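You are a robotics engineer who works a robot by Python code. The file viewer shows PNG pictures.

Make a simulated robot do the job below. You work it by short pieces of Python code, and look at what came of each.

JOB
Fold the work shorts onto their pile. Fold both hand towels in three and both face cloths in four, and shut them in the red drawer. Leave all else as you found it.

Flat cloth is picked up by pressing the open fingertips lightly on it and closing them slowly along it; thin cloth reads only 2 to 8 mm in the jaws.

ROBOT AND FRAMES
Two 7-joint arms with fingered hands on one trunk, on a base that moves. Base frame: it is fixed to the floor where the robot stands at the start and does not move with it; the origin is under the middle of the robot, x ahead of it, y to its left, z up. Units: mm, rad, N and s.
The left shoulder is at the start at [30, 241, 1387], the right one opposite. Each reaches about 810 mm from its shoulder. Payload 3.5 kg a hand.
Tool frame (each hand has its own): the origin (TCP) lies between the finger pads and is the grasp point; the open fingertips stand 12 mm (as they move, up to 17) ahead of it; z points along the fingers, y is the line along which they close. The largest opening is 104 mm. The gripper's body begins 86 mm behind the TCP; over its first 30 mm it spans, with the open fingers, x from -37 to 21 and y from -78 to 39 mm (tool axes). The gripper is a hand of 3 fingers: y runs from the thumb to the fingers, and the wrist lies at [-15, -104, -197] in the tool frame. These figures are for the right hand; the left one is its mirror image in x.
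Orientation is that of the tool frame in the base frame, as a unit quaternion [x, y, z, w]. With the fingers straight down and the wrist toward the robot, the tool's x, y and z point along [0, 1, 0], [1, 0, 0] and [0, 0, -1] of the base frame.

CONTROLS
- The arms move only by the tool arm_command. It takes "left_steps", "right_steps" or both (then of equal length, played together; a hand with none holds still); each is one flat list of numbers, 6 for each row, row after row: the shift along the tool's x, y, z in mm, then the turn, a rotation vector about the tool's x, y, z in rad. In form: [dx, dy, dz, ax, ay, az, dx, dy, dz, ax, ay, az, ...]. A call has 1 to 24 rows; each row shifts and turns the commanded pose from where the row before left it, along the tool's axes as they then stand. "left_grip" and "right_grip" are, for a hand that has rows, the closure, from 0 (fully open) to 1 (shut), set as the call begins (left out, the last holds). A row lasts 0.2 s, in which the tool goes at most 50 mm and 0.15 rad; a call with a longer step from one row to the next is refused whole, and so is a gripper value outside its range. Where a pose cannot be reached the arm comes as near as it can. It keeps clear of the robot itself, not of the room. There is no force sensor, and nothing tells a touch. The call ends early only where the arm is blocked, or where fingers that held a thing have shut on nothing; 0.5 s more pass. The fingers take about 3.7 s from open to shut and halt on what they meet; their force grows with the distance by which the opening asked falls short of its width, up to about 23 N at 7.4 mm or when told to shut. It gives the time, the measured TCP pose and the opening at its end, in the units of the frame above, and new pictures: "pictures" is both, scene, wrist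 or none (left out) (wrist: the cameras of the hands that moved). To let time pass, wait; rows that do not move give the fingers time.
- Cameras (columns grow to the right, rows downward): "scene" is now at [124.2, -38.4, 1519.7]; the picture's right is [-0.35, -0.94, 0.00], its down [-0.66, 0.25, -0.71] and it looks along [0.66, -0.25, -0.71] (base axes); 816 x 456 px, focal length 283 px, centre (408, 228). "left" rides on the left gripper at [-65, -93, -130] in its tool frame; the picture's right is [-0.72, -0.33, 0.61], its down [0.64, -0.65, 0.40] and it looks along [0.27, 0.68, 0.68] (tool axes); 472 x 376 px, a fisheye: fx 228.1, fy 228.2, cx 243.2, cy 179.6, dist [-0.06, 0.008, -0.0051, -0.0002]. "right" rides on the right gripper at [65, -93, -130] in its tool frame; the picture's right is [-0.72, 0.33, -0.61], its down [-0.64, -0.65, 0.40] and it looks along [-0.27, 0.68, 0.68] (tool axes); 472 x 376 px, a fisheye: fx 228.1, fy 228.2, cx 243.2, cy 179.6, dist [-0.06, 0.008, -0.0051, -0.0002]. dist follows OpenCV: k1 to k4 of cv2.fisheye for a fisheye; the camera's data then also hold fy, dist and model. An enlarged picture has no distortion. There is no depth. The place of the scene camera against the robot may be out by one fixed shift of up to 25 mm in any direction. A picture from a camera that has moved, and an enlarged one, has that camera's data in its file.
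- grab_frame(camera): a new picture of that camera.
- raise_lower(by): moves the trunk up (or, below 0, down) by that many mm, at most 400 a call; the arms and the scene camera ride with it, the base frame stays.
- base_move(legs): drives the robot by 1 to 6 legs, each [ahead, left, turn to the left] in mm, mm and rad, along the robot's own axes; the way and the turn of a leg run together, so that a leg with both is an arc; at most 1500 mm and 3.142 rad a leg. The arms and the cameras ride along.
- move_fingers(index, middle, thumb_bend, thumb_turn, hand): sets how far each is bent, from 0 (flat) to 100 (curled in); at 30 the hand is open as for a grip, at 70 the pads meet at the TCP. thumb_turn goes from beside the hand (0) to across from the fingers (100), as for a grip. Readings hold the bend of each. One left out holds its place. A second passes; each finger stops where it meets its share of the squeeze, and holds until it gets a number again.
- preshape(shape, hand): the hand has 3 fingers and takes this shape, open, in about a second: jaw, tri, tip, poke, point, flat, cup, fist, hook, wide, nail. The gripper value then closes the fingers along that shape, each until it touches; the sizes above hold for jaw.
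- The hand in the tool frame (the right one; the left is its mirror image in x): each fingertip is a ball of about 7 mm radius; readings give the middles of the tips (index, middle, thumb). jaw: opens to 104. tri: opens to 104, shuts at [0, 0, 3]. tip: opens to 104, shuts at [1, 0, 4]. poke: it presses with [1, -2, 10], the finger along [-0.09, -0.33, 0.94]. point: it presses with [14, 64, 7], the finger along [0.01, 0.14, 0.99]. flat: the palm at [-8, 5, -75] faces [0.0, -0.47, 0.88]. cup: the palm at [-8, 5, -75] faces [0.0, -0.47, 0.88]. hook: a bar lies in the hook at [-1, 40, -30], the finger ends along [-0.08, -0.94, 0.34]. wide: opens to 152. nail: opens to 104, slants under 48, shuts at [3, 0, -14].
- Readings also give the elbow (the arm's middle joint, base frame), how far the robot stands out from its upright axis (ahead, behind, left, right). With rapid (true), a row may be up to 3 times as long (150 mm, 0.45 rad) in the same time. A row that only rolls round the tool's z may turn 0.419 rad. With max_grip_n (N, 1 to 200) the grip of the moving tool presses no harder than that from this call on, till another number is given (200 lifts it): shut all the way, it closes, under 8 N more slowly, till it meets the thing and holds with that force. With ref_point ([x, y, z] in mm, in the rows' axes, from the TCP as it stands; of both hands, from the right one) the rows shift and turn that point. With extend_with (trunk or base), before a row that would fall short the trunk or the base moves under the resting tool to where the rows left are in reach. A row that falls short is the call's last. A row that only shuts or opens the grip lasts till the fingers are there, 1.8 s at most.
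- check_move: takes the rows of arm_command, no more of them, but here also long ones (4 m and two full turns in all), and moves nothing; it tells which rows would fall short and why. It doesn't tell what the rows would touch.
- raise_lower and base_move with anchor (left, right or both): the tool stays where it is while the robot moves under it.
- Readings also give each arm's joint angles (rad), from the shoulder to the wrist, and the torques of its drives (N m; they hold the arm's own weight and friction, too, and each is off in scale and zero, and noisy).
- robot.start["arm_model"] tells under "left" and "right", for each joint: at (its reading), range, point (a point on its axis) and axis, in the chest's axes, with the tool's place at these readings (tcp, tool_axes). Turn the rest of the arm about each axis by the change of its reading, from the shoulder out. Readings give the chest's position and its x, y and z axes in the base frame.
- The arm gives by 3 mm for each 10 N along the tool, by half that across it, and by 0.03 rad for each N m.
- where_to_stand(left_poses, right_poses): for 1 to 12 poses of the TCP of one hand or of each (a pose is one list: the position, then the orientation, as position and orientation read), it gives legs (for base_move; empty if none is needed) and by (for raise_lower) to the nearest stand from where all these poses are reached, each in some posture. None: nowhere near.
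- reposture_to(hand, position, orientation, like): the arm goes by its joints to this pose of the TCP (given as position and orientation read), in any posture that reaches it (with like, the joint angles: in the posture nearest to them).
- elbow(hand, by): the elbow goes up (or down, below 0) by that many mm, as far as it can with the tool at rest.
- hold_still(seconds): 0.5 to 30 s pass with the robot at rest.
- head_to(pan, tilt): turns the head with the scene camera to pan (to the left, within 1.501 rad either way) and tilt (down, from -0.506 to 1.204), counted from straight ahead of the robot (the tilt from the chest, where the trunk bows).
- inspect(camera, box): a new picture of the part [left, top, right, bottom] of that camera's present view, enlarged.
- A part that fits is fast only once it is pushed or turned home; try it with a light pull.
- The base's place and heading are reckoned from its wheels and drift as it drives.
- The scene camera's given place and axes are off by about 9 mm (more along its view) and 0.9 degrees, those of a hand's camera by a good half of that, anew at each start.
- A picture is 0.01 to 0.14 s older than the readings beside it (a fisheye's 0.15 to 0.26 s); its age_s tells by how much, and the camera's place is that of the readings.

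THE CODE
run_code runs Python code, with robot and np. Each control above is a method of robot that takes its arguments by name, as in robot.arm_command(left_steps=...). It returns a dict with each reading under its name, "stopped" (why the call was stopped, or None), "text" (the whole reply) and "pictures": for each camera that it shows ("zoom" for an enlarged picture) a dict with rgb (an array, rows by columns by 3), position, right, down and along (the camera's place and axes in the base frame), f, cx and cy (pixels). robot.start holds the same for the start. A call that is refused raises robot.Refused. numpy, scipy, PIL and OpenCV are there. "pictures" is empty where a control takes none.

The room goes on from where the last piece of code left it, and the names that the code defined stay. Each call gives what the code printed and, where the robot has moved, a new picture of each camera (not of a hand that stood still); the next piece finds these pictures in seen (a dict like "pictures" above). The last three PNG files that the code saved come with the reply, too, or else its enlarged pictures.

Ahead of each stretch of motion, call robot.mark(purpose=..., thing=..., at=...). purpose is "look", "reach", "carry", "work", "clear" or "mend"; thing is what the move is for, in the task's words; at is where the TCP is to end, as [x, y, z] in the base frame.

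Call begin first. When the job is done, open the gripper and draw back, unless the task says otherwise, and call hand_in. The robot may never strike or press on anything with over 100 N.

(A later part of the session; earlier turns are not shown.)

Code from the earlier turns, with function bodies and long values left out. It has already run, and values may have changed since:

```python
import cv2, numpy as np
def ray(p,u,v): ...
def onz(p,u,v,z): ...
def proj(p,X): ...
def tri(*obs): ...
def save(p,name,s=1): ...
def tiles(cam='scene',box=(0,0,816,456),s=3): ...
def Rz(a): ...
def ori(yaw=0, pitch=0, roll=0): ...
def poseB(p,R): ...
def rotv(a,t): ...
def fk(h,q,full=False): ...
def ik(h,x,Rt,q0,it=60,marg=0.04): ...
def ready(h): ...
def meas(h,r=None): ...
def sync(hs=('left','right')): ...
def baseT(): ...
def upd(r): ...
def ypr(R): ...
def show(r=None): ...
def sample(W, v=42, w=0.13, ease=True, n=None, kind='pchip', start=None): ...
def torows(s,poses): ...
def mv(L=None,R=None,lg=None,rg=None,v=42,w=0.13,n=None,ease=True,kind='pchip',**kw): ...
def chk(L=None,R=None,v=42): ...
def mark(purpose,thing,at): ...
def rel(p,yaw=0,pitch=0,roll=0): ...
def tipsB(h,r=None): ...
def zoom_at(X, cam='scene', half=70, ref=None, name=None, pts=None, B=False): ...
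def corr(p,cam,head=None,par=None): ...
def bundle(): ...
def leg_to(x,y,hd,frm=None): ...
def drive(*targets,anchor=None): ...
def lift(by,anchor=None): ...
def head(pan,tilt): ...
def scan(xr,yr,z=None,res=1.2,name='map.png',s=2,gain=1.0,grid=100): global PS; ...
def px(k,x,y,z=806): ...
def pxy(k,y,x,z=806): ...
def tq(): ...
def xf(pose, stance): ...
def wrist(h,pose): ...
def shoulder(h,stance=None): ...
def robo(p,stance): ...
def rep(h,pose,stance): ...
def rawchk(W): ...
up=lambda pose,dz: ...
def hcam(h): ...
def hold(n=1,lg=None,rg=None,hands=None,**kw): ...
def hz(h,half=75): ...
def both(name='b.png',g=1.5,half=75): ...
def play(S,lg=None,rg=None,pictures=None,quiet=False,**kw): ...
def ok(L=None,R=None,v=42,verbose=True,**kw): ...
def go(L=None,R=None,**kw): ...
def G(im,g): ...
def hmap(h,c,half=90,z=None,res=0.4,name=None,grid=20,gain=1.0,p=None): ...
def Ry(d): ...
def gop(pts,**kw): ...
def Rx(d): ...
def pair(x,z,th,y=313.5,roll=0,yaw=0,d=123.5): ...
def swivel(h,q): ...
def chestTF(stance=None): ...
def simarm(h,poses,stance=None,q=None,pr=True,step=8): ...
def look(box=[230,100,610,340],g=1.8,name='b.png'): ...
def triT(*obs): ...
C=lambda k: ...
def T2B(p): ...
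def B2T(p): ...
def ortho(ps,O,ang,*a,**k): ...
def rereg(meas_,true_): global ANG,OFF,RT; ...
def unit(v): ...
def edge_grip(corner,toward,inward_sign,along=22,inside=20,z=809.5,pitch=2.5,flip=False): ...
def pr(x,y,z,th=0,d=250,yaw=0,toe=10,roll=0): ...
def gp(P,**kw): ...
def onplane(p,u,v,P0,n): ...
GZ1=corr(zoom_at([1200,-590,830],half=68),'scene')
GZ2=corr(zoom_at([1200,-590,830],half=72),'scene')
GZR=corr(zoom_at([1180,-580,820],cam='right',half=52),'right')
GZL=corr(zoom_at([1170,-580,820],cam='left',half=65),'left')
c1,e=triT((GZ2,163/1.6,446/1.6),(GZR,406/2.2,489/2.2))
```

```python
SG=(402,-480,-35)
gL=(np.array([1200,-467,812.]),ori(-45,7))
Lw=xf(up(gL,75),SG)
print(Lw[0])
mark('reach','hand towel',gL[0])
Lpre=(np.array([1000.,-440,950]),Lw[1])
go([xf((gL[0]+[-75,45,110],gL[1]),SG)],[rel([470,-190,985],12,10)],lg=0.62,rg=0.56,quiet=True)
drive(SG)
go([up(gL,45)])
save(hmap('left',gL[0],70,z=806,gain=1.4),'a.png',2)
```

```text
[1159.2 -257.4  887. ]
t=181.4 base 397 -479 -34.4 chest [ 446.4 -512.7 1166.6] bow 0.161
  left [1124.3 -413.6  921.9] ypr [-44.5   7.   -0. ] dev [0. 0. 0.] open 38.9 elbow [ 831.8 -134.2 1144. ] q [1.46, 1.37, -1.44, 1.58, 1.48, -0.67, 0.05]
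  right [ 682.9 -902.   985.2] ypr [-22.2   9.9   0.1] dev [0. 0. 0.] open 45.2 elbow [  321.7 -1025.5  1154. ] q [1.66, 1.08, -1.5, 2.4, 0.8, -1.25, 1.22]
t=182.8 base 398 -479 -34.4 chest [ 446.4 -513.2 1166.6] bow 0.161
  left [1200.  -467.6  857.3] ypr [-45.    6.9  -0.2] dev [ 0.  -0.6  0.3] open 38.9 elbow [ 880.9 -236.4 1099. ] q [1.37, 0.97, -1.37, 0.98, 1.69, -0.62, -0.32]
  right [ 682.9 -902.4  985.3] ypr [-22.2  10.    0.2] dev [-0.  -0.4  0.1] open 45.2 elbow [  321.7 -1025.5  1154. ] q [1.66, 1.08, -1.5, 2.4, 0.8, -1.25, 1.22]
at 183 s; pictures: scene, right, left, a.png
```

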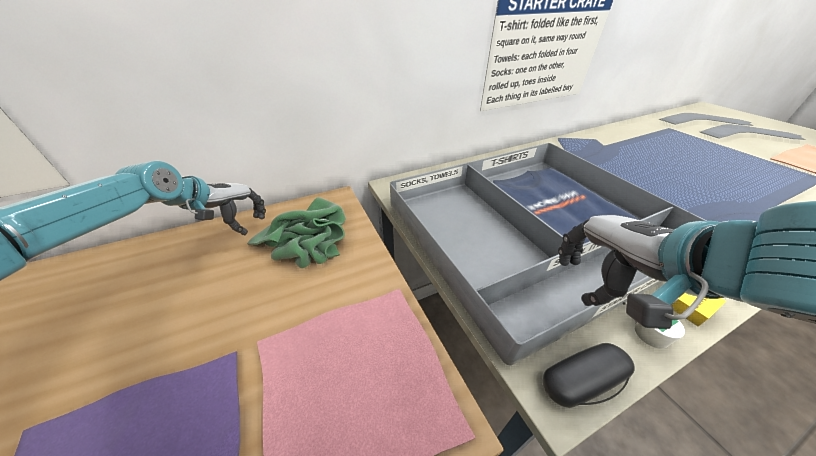

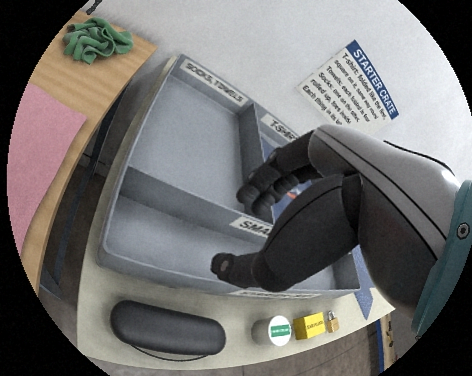

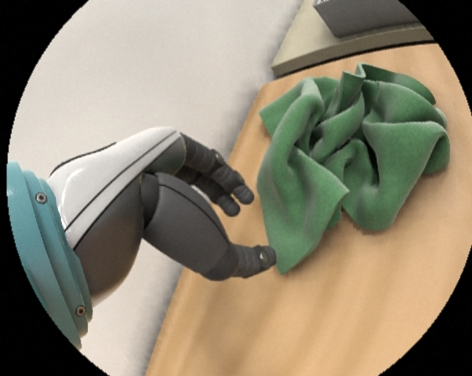

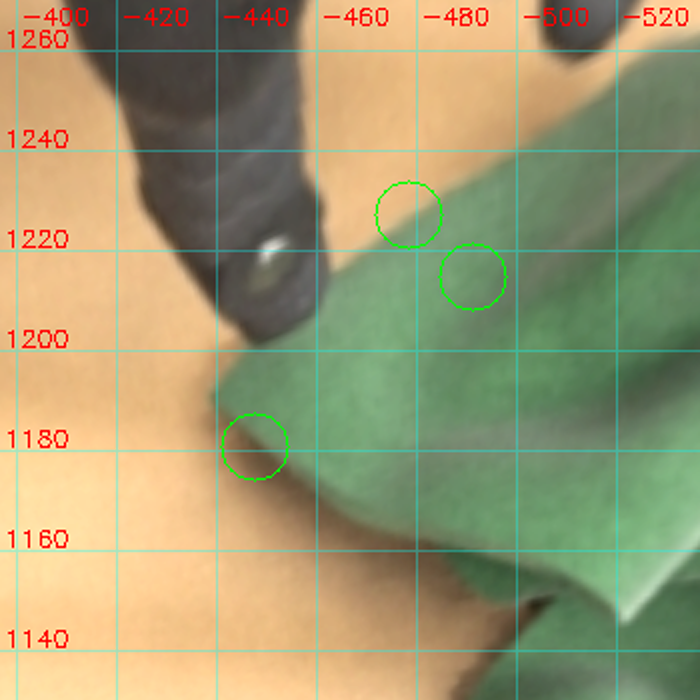

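```python
gL=(np.array([1188,-465,812.5]),ori(-45,6))
mv([up(gL,14),gL],v=14,quiet=True)
hold(7,lg=1);save(G(hz('left',90),1.3),'b.png',1.4)
```

```text
t=187.5 base 398 -479 -34.4 chest [ 446.  -513.3 1166.7] bow 0.161
  left [1189.7 -465.7  816.6] ypr [-44.9   6.4   0.1] dev [ 1.7 -0.7  4.1] open 0.0 elbow [ 877.2 -237.8 1082. ] q [1.28, 0.95, -1.37, 0.97, 1.68, -0.55, -0.32]
  right [ 682.6 -902.6  985.3] ypr [-22.2  10.    0.2] dev [-0.4 -0.7  0.1] open 45.2 elbow [  321.7 -1025.5  1154. ] q [1.66, 1.08, -1.5, 2.4, 0.8, -1.25, 1.22]
at 188 s; pictures: scene, left, b.png
```

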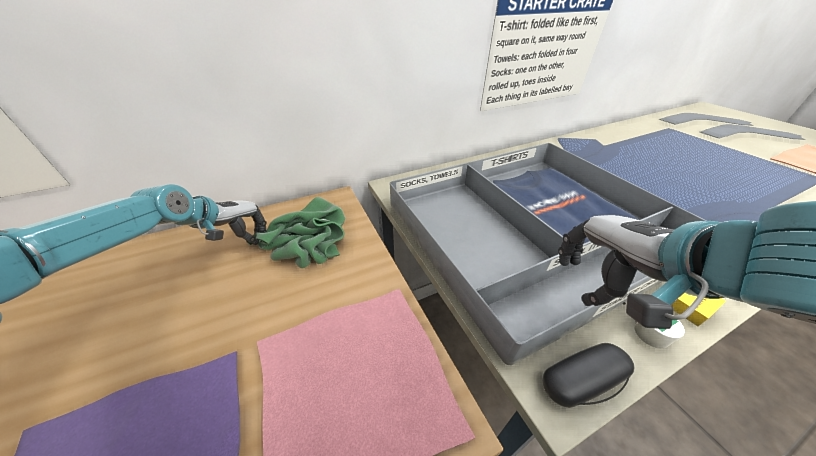

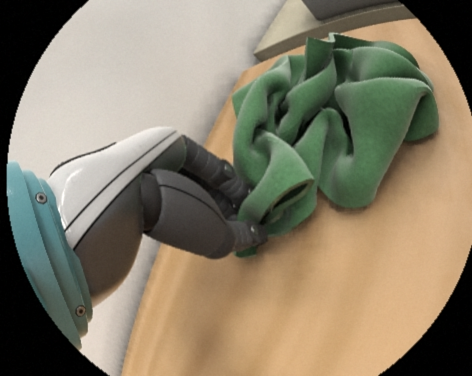

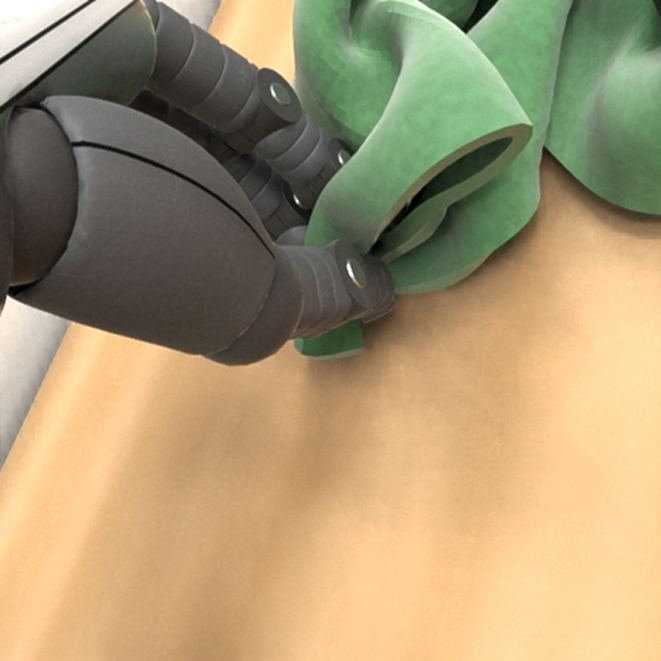

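```python
mark('work','hand towel',[1070,-150,870])
go([([1180,-450,850],ori(-45,8)),([1130,-310,872],ori(-50,8)),([1075,-170,872],ori(-50,8))],v=28)
head(0.6,0.7)
scan((900,1400),(-800,-50),res=0.6,gain=1.4,grid=50,z=806);
```

```text
t=190.9 base 398 -479 -34.4 chest [ 446.6 -513.4 1166.7] bow 0.161
  left [1074.7 -170.5  872.4] ypr [-49.9   8.1   0.1] dev [-0.3 -0.5  0.4] open 0.0 elbow [ 751.4  -65.  1179. ] q [1.14, 1.75, -1.53, 1.31, 2.75, -0.67, -1.4]
  right [ 683.  -902.7  985.2] ypr [-22.2   9.9   0.1] dev [ 0.1 -0.7  0. ] open 45.2 elbow [  321.7 -1025.5  1154. ] q [1.66, 1.08, -1.5, 2.4, 0.8, -1.25, 1.22]
at 192 s; pictures: scene, left, map.png
```

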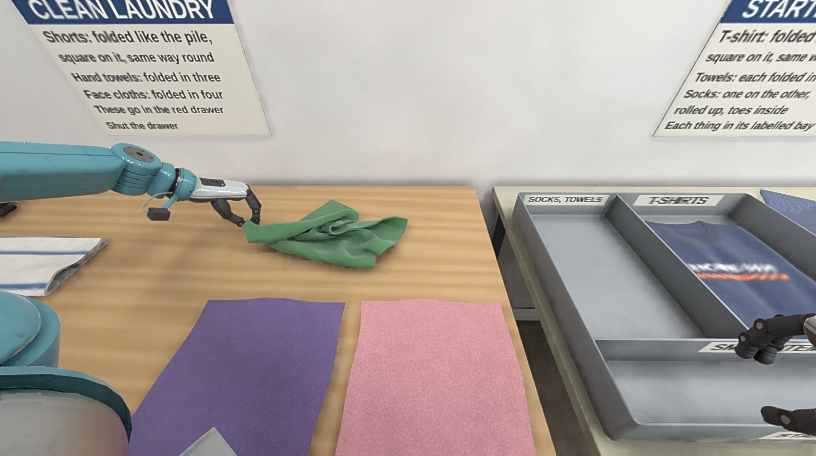

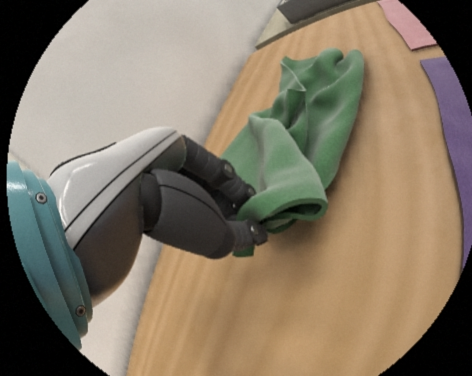

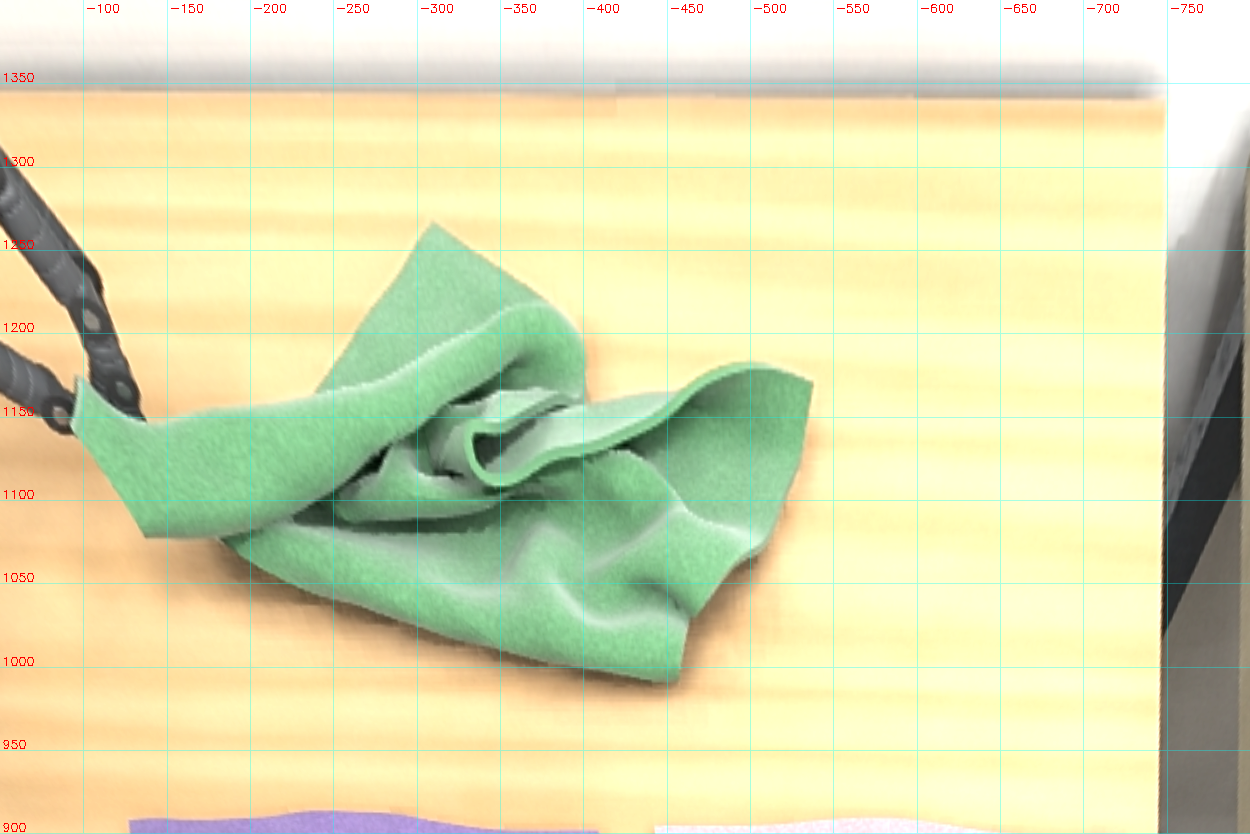

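```python
save(G(hz('left',95),1.4),'a.png',2)
z=zoom_at([1120,-330,830],half=100);save(G(z['rgb'],1.5),'b.png',1.6);GZ3=corr(z,'scene')
z=zoom_at([1090,-200,850],cam='right',half=60);save(G(z['rgb'],1.4),'c.png',2)
```

```text
at 192 s; pictures: a.png, b.png, c.png
```

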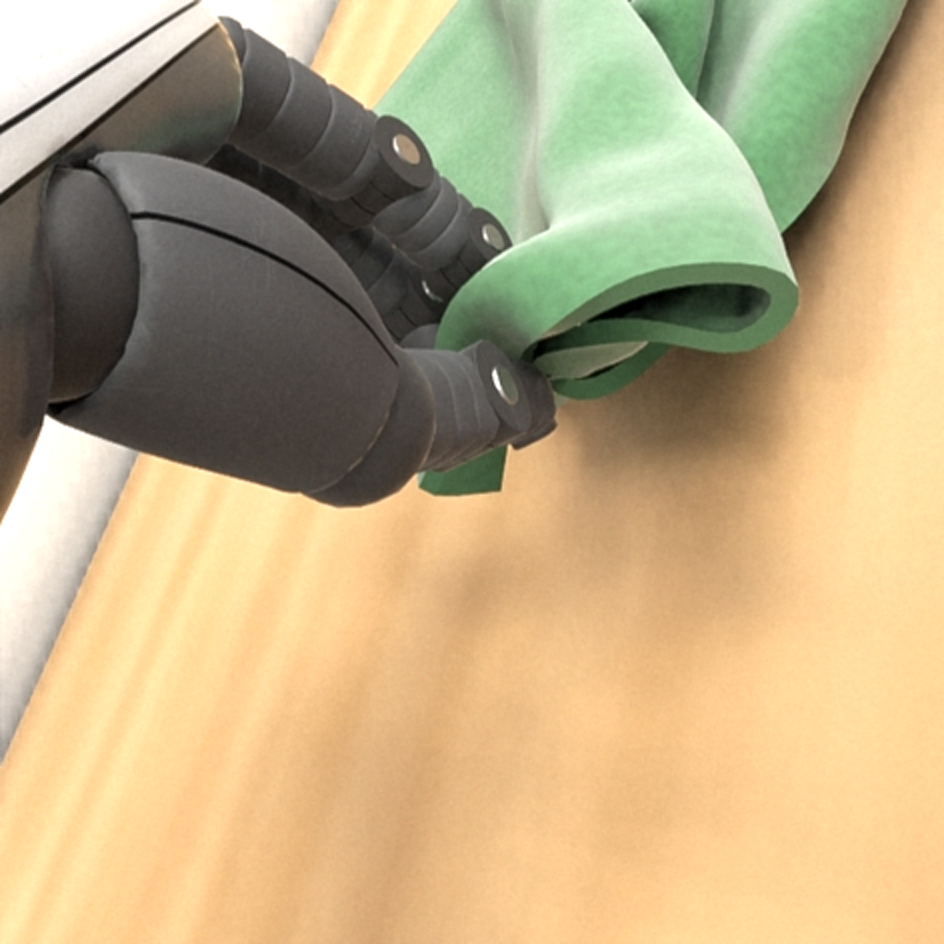

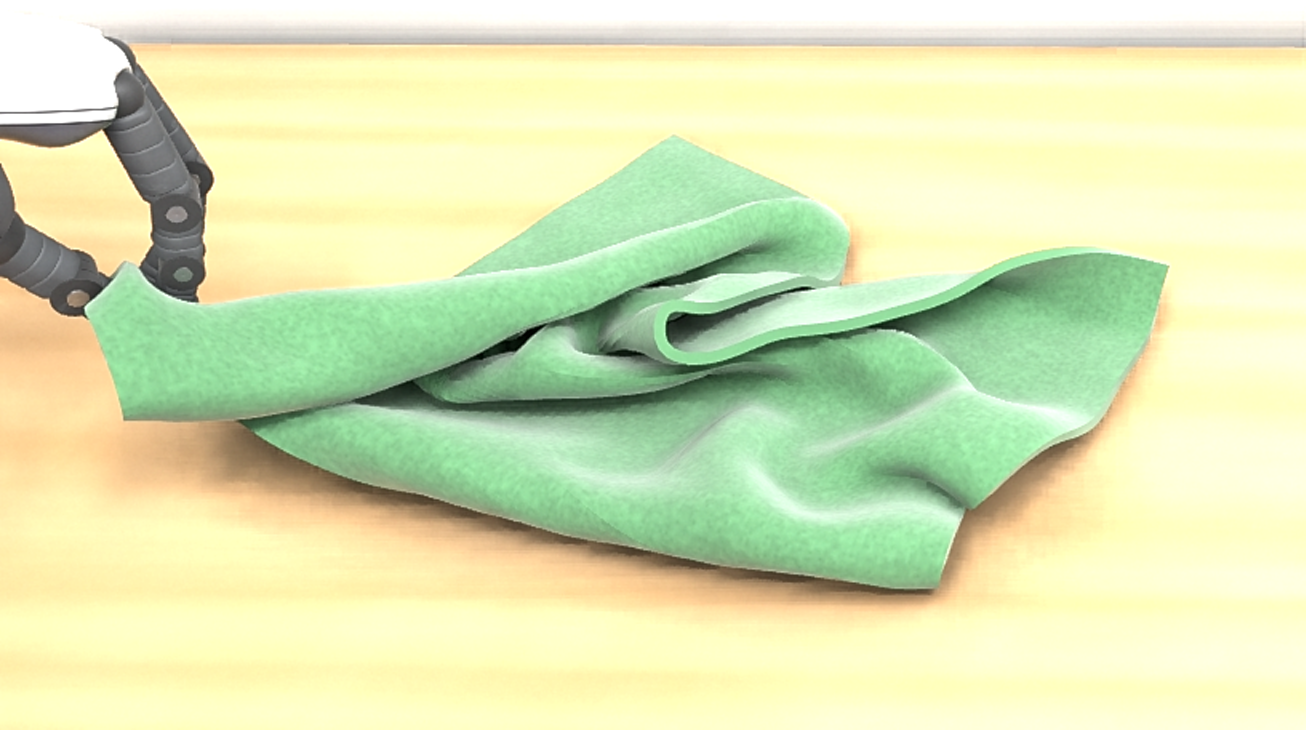

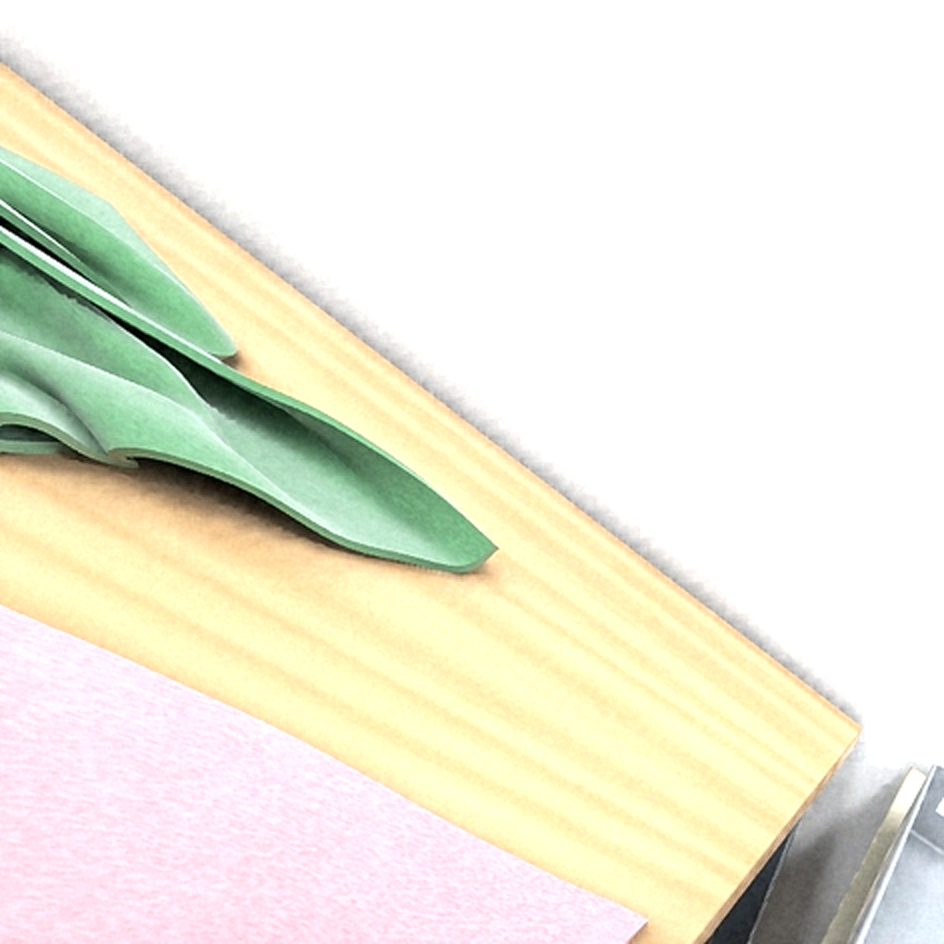

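```python
mark('mend','hand towel',[1025,-105,835])
simarm('left',[([1025,-105,835],ori(-35,8))])
go([([1050,-135,860],ori(-42,8)),([1025,-100,836],ori(-35,8))],v=22)
scan((900,1400),(-700,0),res=0.6,gain=1.4,grid=50,z=805);
```

```text
l [1025 -105  835] err 0 elbow [ 699.  -40. 1177.] wrist [ 926.  -18. 1016.] sw 115 [1.43, 1.92, -1.95, 1.44, 2.86, -0.46, -1.46]
t=193.7 base 398 -479 -34.4 chest [ 446.4 -513.2 1167.9] bow 0.160
  left [1025.8 -101.3  835.9] ypr [-35.2   8.1   0.2] dev [ 0.8 -1.3 -0.1] open 0.0 elbow [ 693.1  -37.8 1168. ] q [1.55, 1.94, -2.01, 1.42, 2.74, -0.5, -1.38]
  right [ 683.  -902.8  984.8] ypr [-22.2   9.9   0.1] dev [ 0.1 -0.8 -0.4] open 45.2 elbow [  320.8 -1025.8  1154. ] q [1.66, 1.08, -1.5, 2.4, 0.79, -1.25, 1.22]
at 194 s; pictures: scene, left, map.png
```

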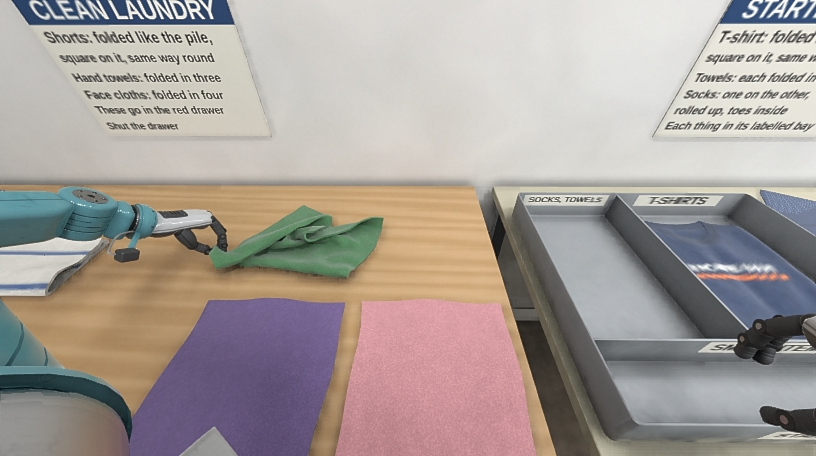

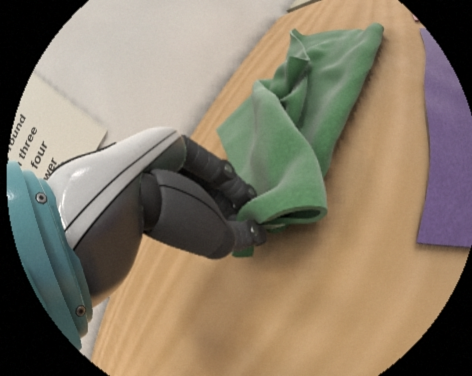

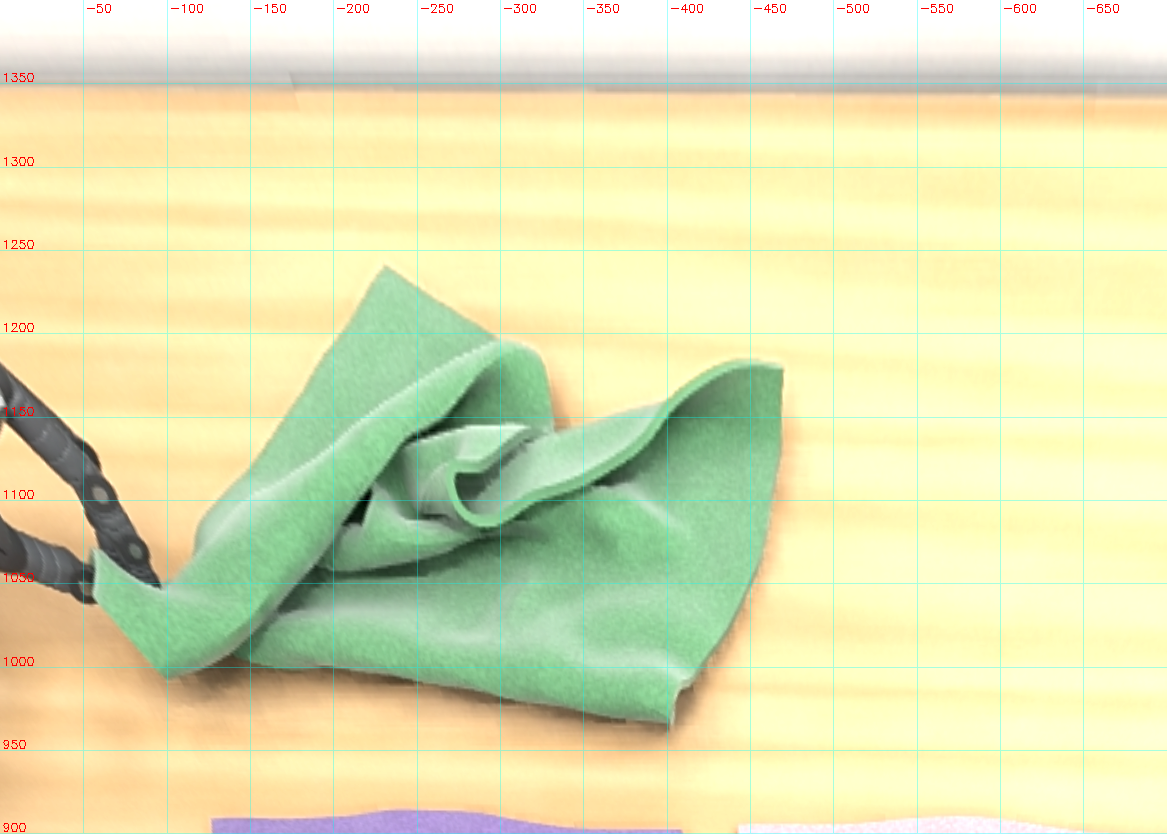

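```python
hold(4,lg=0.66,quiet=True)
gL=(np.array([1224,-234,811.5]),ori(-8,-2))
mark('reach','hand towel',gL[0])
go([([1030,-95,875],ori(-33,8)),([1130,-160,895],ori(-22,4)),up(gL,48)],v=32)
scan((900,1400),(-700,0),res=0.6,gain=1.4,grid=50,z=805);
save(hmap('left',gL[0],70,z=805,gain=1.4),'a.png',2)
```

```text
t=197.8 base 398 -479 -34.4 chest [ 446.5 -513.3 1166.2] bow 0.161
  left [1223.5 -235.   860.3] ypr [-8.2 -2.  -0.2] dev [-0.5 -1.   0.8] open 35.3 elbow [ 854.6 -174.8 1104. ] q [1.2, 1.18, -1.08, 0.83, 1.38, -0.82, 0.09]
  right [ 683.  -902.5  985.3] ypr [-22.2  10.    0. ] dev [ 0.1 -0.5  0.1] open 45.2 elbow [  321.7 -1025.5  1153. ] q [1.66, 1.08, -1.5, 2.4, 0.8, -1.26, 1.22]
at 198 s; pictures: scene, left, map.png, a.png
```

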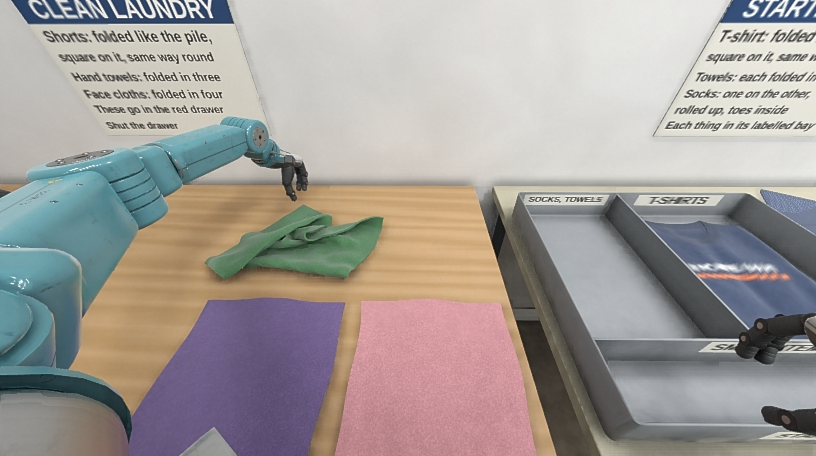

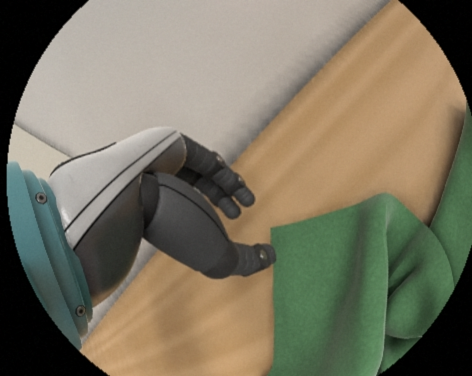

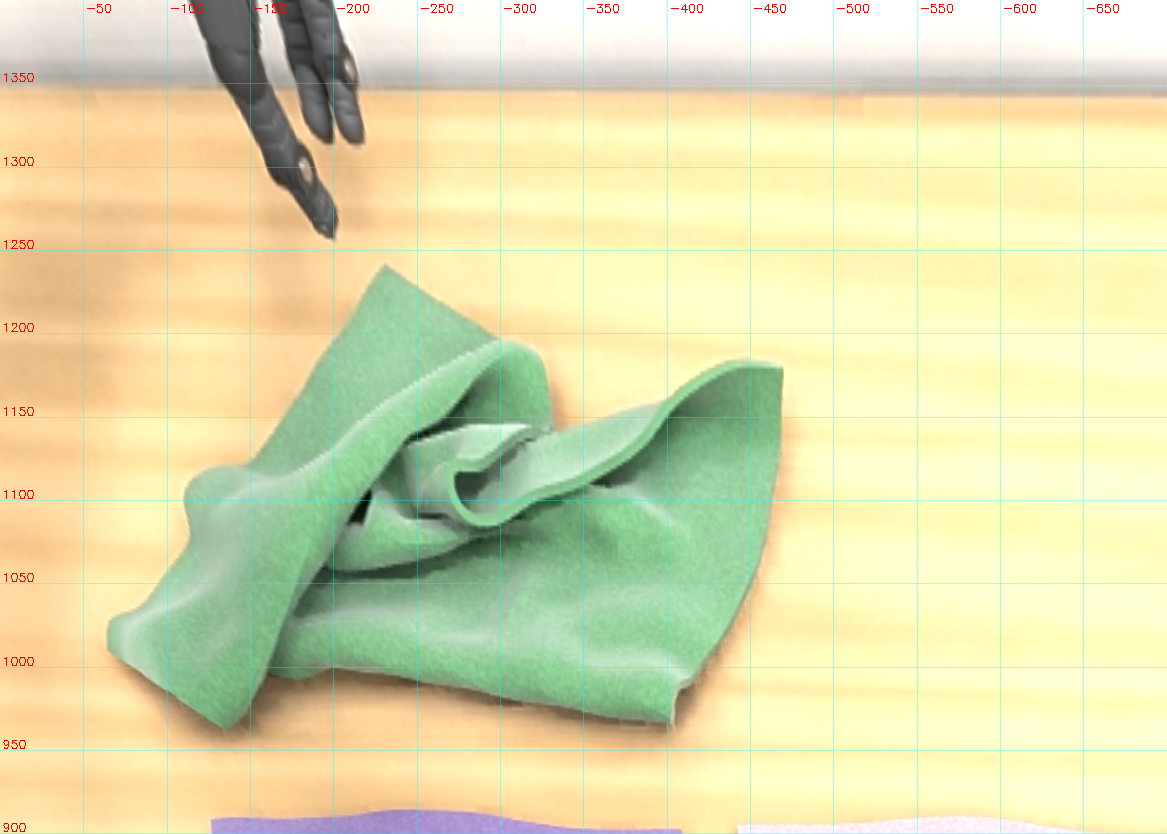

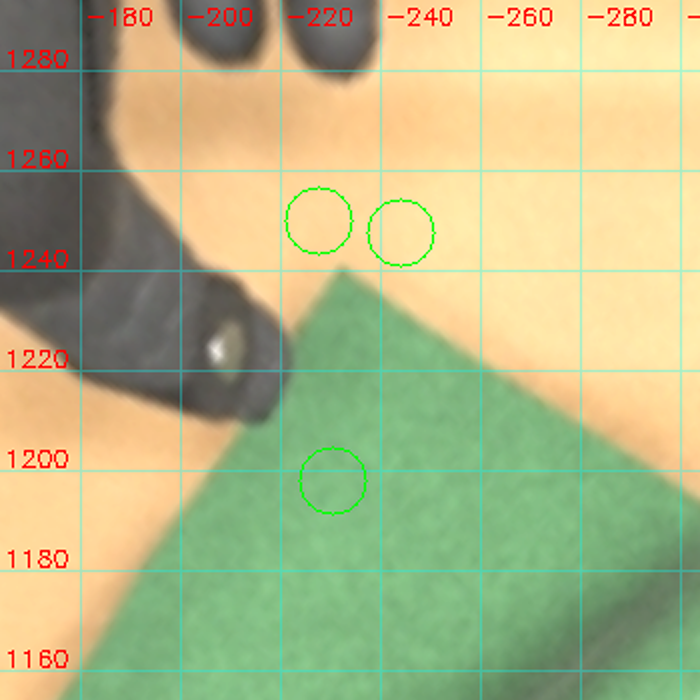

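```python
gL=(np.array([1220,-235,811.5]),ori(-8,-2))
mv([up(gL,12),gL],v=14,quiet=True)
hold(6,lg=1,quiet=True);save(G(hz('left',80),1.3),'a.png',1.4)
mark('carry','hand towel',[1090,-230,1430])
go([([1212,-235,870],ori(-8,4)),([1150,-235,1130],ori(-12,25)),([1090,-230,1430],ori(-20,45))],v=38)
head(0.6,0.4)
```

```text
t=206.4 base 398 -479 -34.4 chest [ 446.9 -513.2 1166. ] bow 0.162
  left [1089.4 -230.3 1430.6] ypr [-20.   45.   -0.1] dev [-0.6 -0.3  0.6] open 0.0 elbow [ 841.8 -155.  1222. ] q [2.02, 1.21, -0.35, 1.4, 0.98, -1.61, -0.02]
  right [ 683.1 -902.4  985.1] ypr [-22.2   9.9   0.1] dev [ 0.2 -0.5 -0.1] open 45.2 elbow [  321.7 -1025.5  1155. ] q [1.68, 1.09, -1.52, 2.4, 0.8, -1.25, 1.22]
at 208 s; pictures: scene, left, a.png
```

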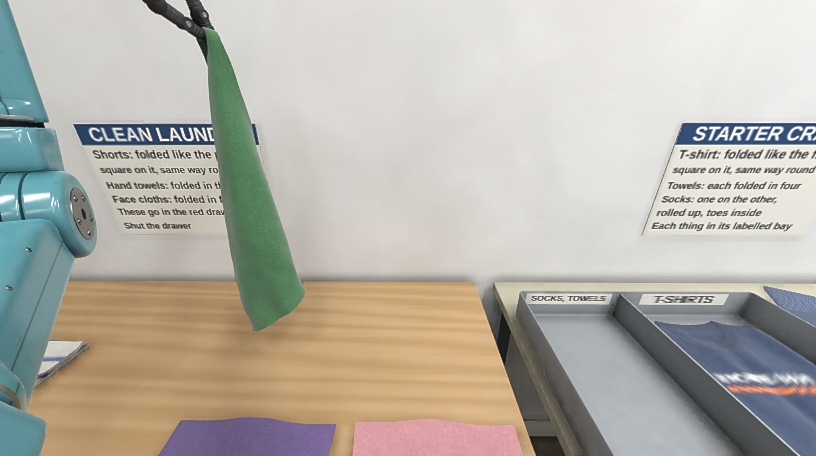

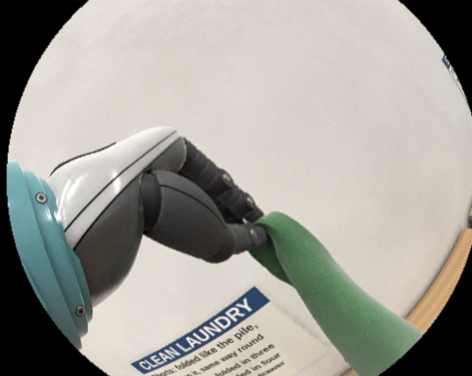

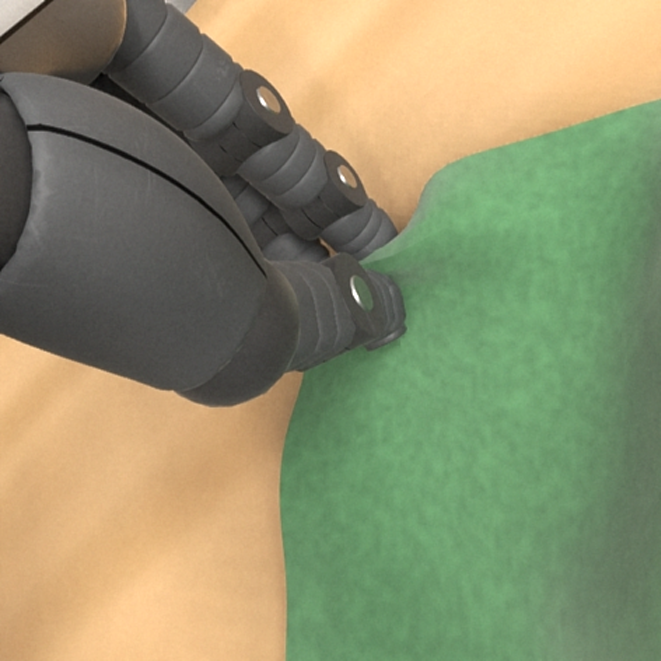

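```python
Lw=rel([540,120,1435],-95,35)
simarm('left',[Lw])
mark('carry','hand towel',[900,60,1435])
go([Lw],v=34,quiet=True)
drive((360,-60,0))
head(0.15,0.35)
zz=look([300,0,516,400],1.3)
```

```text
l [ 911. -685. 1435.] err 33 elbow [ 835. -425. 1324.] wrist [1020. -515. 1514.] sw 11 [2.21, 0.2, -0.31, 0.38, 1.76, -1.88, -0.78]
16 rows: left hand would fall short: row 14, 15, 16 (row 14: the arm is stretched; short by 15.0 mm and 0.052 rad; the last pose is in reach with the trunk moved by 150.0 mm; with extend_with the robot looks for a place from which the rows are in reach)

Traceback (most recent call last):
  File "code84", line 5, in <module>
    go([Lw],v=34,quiet=True)
    ~~^^^^^^^^^^^^^^^^^^^^^^
  File "code36", line 28, in go
    if not ok(L,R): raise RuntimeError('not in reach')
                    ^^^^^^^^^^^^^^^^^^^^^^^^^^^^^^^^^^
RuntimeError: not in reach
at 208 s; pictures: scene
```

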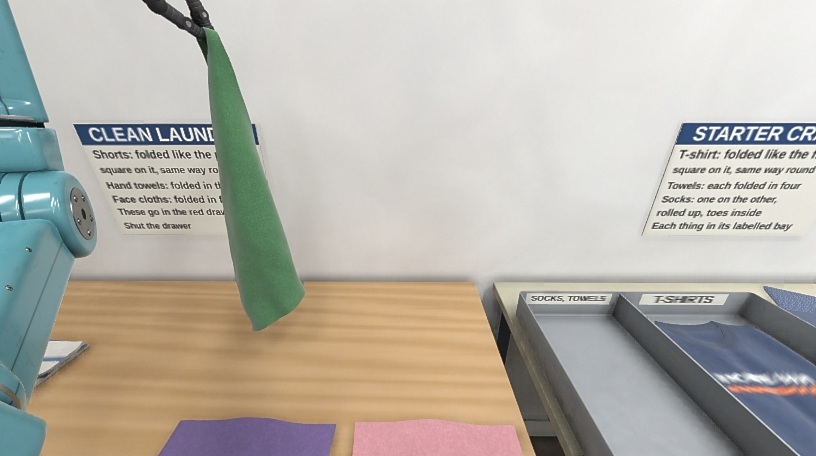

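```python
Lw=rel([450,90,1435],-95,65)
mid=rel([500,350,1435],-45,55)
simarm('left',[mid,Lw])
go([mid,Lw],v=34,quiet=True)
drive((385,-60,0))
head(0.15,0.45)
zz=look([280,0,536,440],1.3)
```

```text
l [1008. -472. 1435.] err 0 elbow [ 891. -252. 1198.] wrist [ 982. -252. 1463.] sw -3 [1.77, 0.85, -0.11, 1.33, 1.67, -1.47, -0.22]
l [ 820. -659. 1435.] err 0 elbow [ 884. -428. 1167.] wrist [ 973. -496. 1424.] sw 7 [1.65, 0.27, -0.11, 1.36, 2.01, -1.35, -0.32]
t=216.8 base 385 -58 -0.6 chest [ 442.6  -53.7 1166.6] bow 0.161
  left [ 833.4   34.9 1435.3] ypr [-95.5  64.9   0.3] dev [0. 0. 0.] open 0.0 elbow [ 757.9  258.9 1168. ] q [1.65, 0.26, -0.1, 1.36, 1.99, -1.36, -0.32]
  right [ 856.7 -243.5  985.2] ypr [11.9 10.   0. ] dev [0. 0. 0.] open 45.2 elbow [ 626.6 -548.8 1156. ] q [1.68, 1.09, -1.52, 2.4, 0.8, -1.25, 1.22]
at 218 s; pictures: scene, right, left, b.png
```

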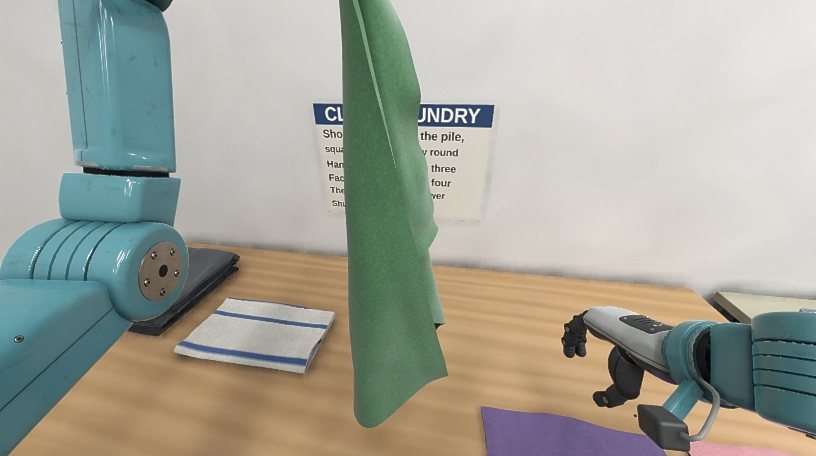

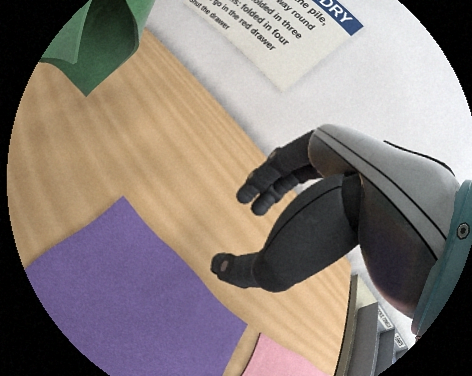

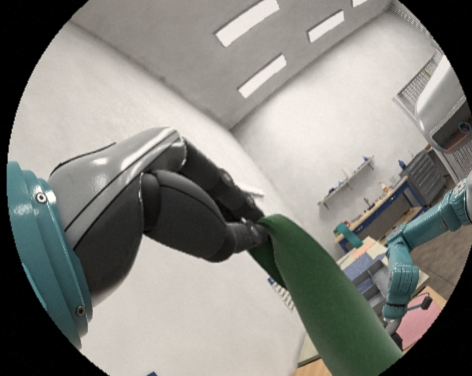

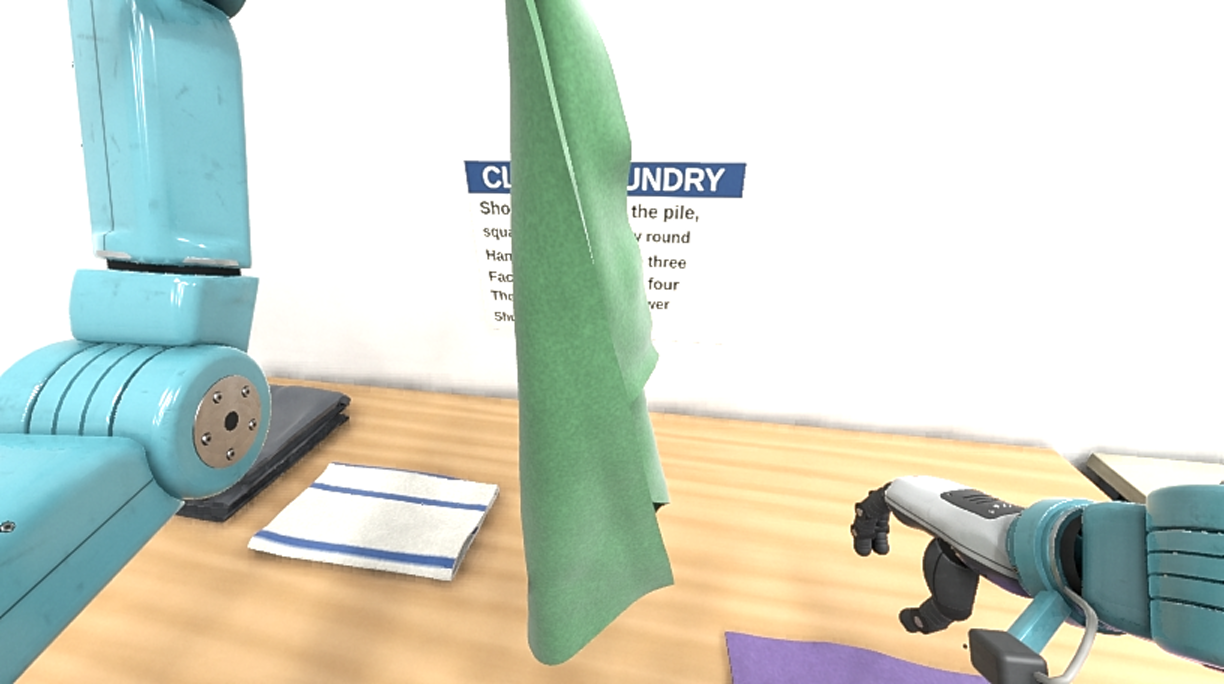

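```python
def axes(z,y):
    z=unit(z);y=np.array(y,float);y=unit(y-z*(y@z));return np.array([np.cross(y,z),y,z]).T
Rw=(np.array([850,-160,1135.]),axes([0.25,1,-0.25],[1,0,0]))
simarm('right',[Rw])
mark('reach','hand towel',[860,-30,1150])
go(R=[Rw],rg=0.45)
def pics(X,hs=60,hr=70,g=1.3,h='right'):
    a=corr(zoom_at(X,half=hs),'scene');b=corr(zoom_at(X,cam=h,half=hr),h)
    save(G(a['rgb'],g),'a.png',1.5);save(G(b['rgb'],g),'b.png',2);return a,b
sa,sb=pics([850,-10,1150],hs=140,hr=100)
```

```text
r [ 850. -160. 1135.] err 0 elbow [ 575. -573. 1128.] wrist [ 702. -326. 1161.] sw 81 [1.33, 1.25, -1.14, 2.48, 0.44, -0.59, 2.48]
t=220.9 base 385 -58 -0.6 chest [ 442.8  -53.7 1165.8] bow 0.162
  left [ 833.4   34.9 1435.3] ypr [-95.5  64.9   0.3] dev [0. 0. 0.] open 0.0 elbow [ 757.9  258.9 1168. ] q [1.65, 0.26, -0.1, 1.36, 1.99, -1.36, -0.32]
  right [ 849.7 -160.3 1135. ] ypr [-13.4   3.4  76.5] dev [-0.3 -0.3  0. ] open 55.1 elbow [ 574.6 -572.6 1125. ] q [1.31, 1.25, -1.13, 2.49, 0.44, -0.6, 2.48]
at 221 s; pictures: scene, right, a.png, b.png
```

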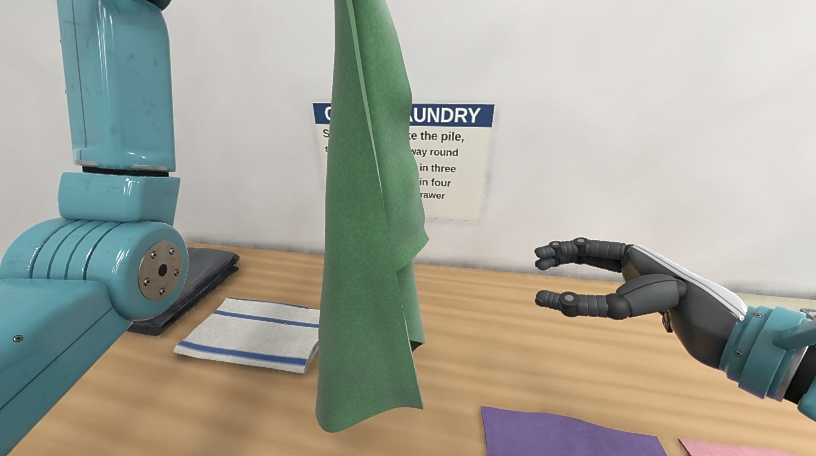

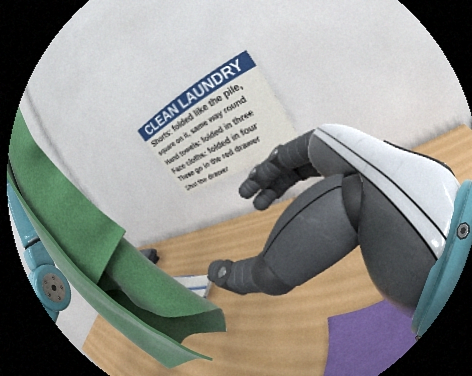

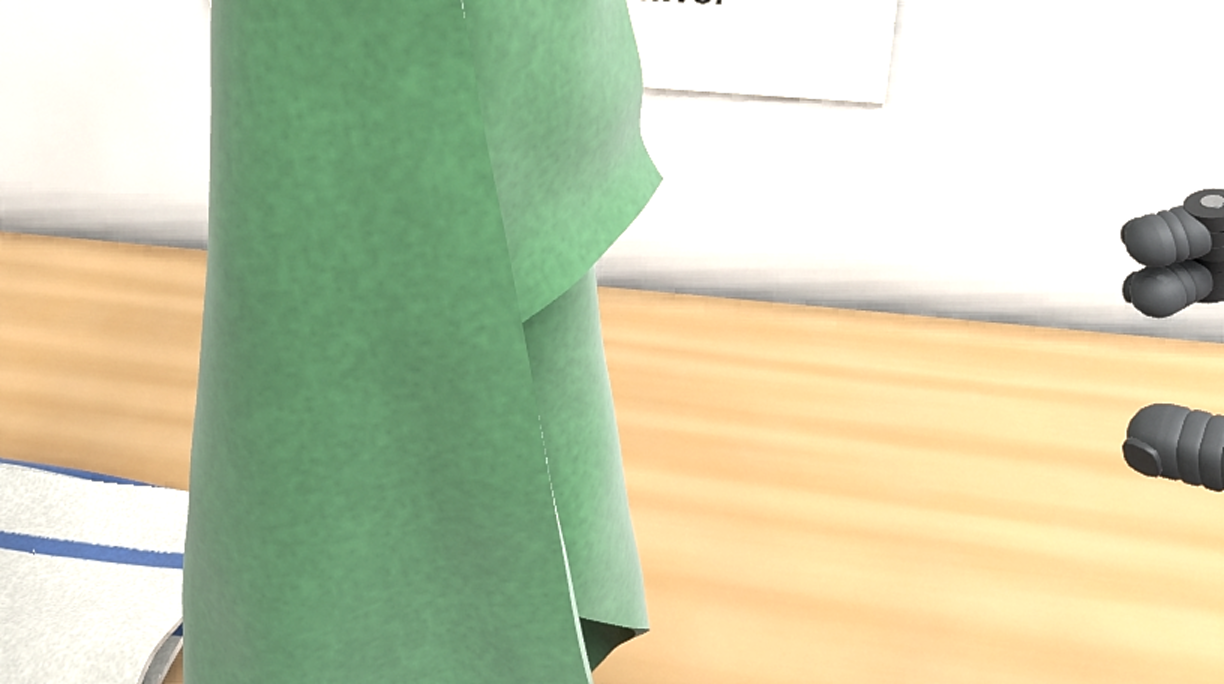

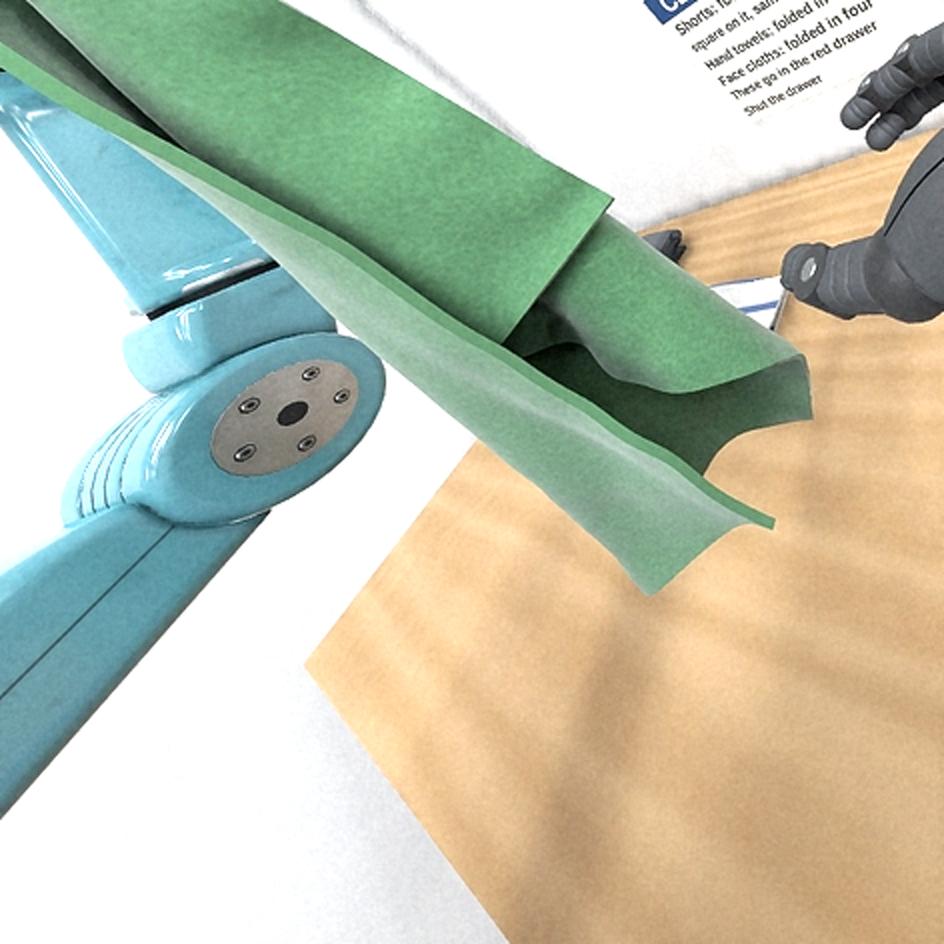

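```python
upd(robot.hold_still(seconds=3))
def gmask(p):
    im=p['rgb'].astype(int);return ((im[...,1]>im[...,0]*1.18+4)&(im[...,1]>im[...,2]*1.12+2))
for k in range(3):
    s=corr(robot.grab_frame(camera='scene')['pictures']['scene'],'scene');m=gmask(s)[200:262,380:480]
    ys,xs=np.nonzero(m);print(xs.max()+380,ys[xs==xs.max()].mean()+200)
    upd(robot.hold_still(seconds=0.5))
sa,sb=pics([870,-10,1170],hs=110,hr=75)
```

```text
431 238.0
433 235.0
434 236.0
at 228 s; pictures: scene, a.png, b.png
```

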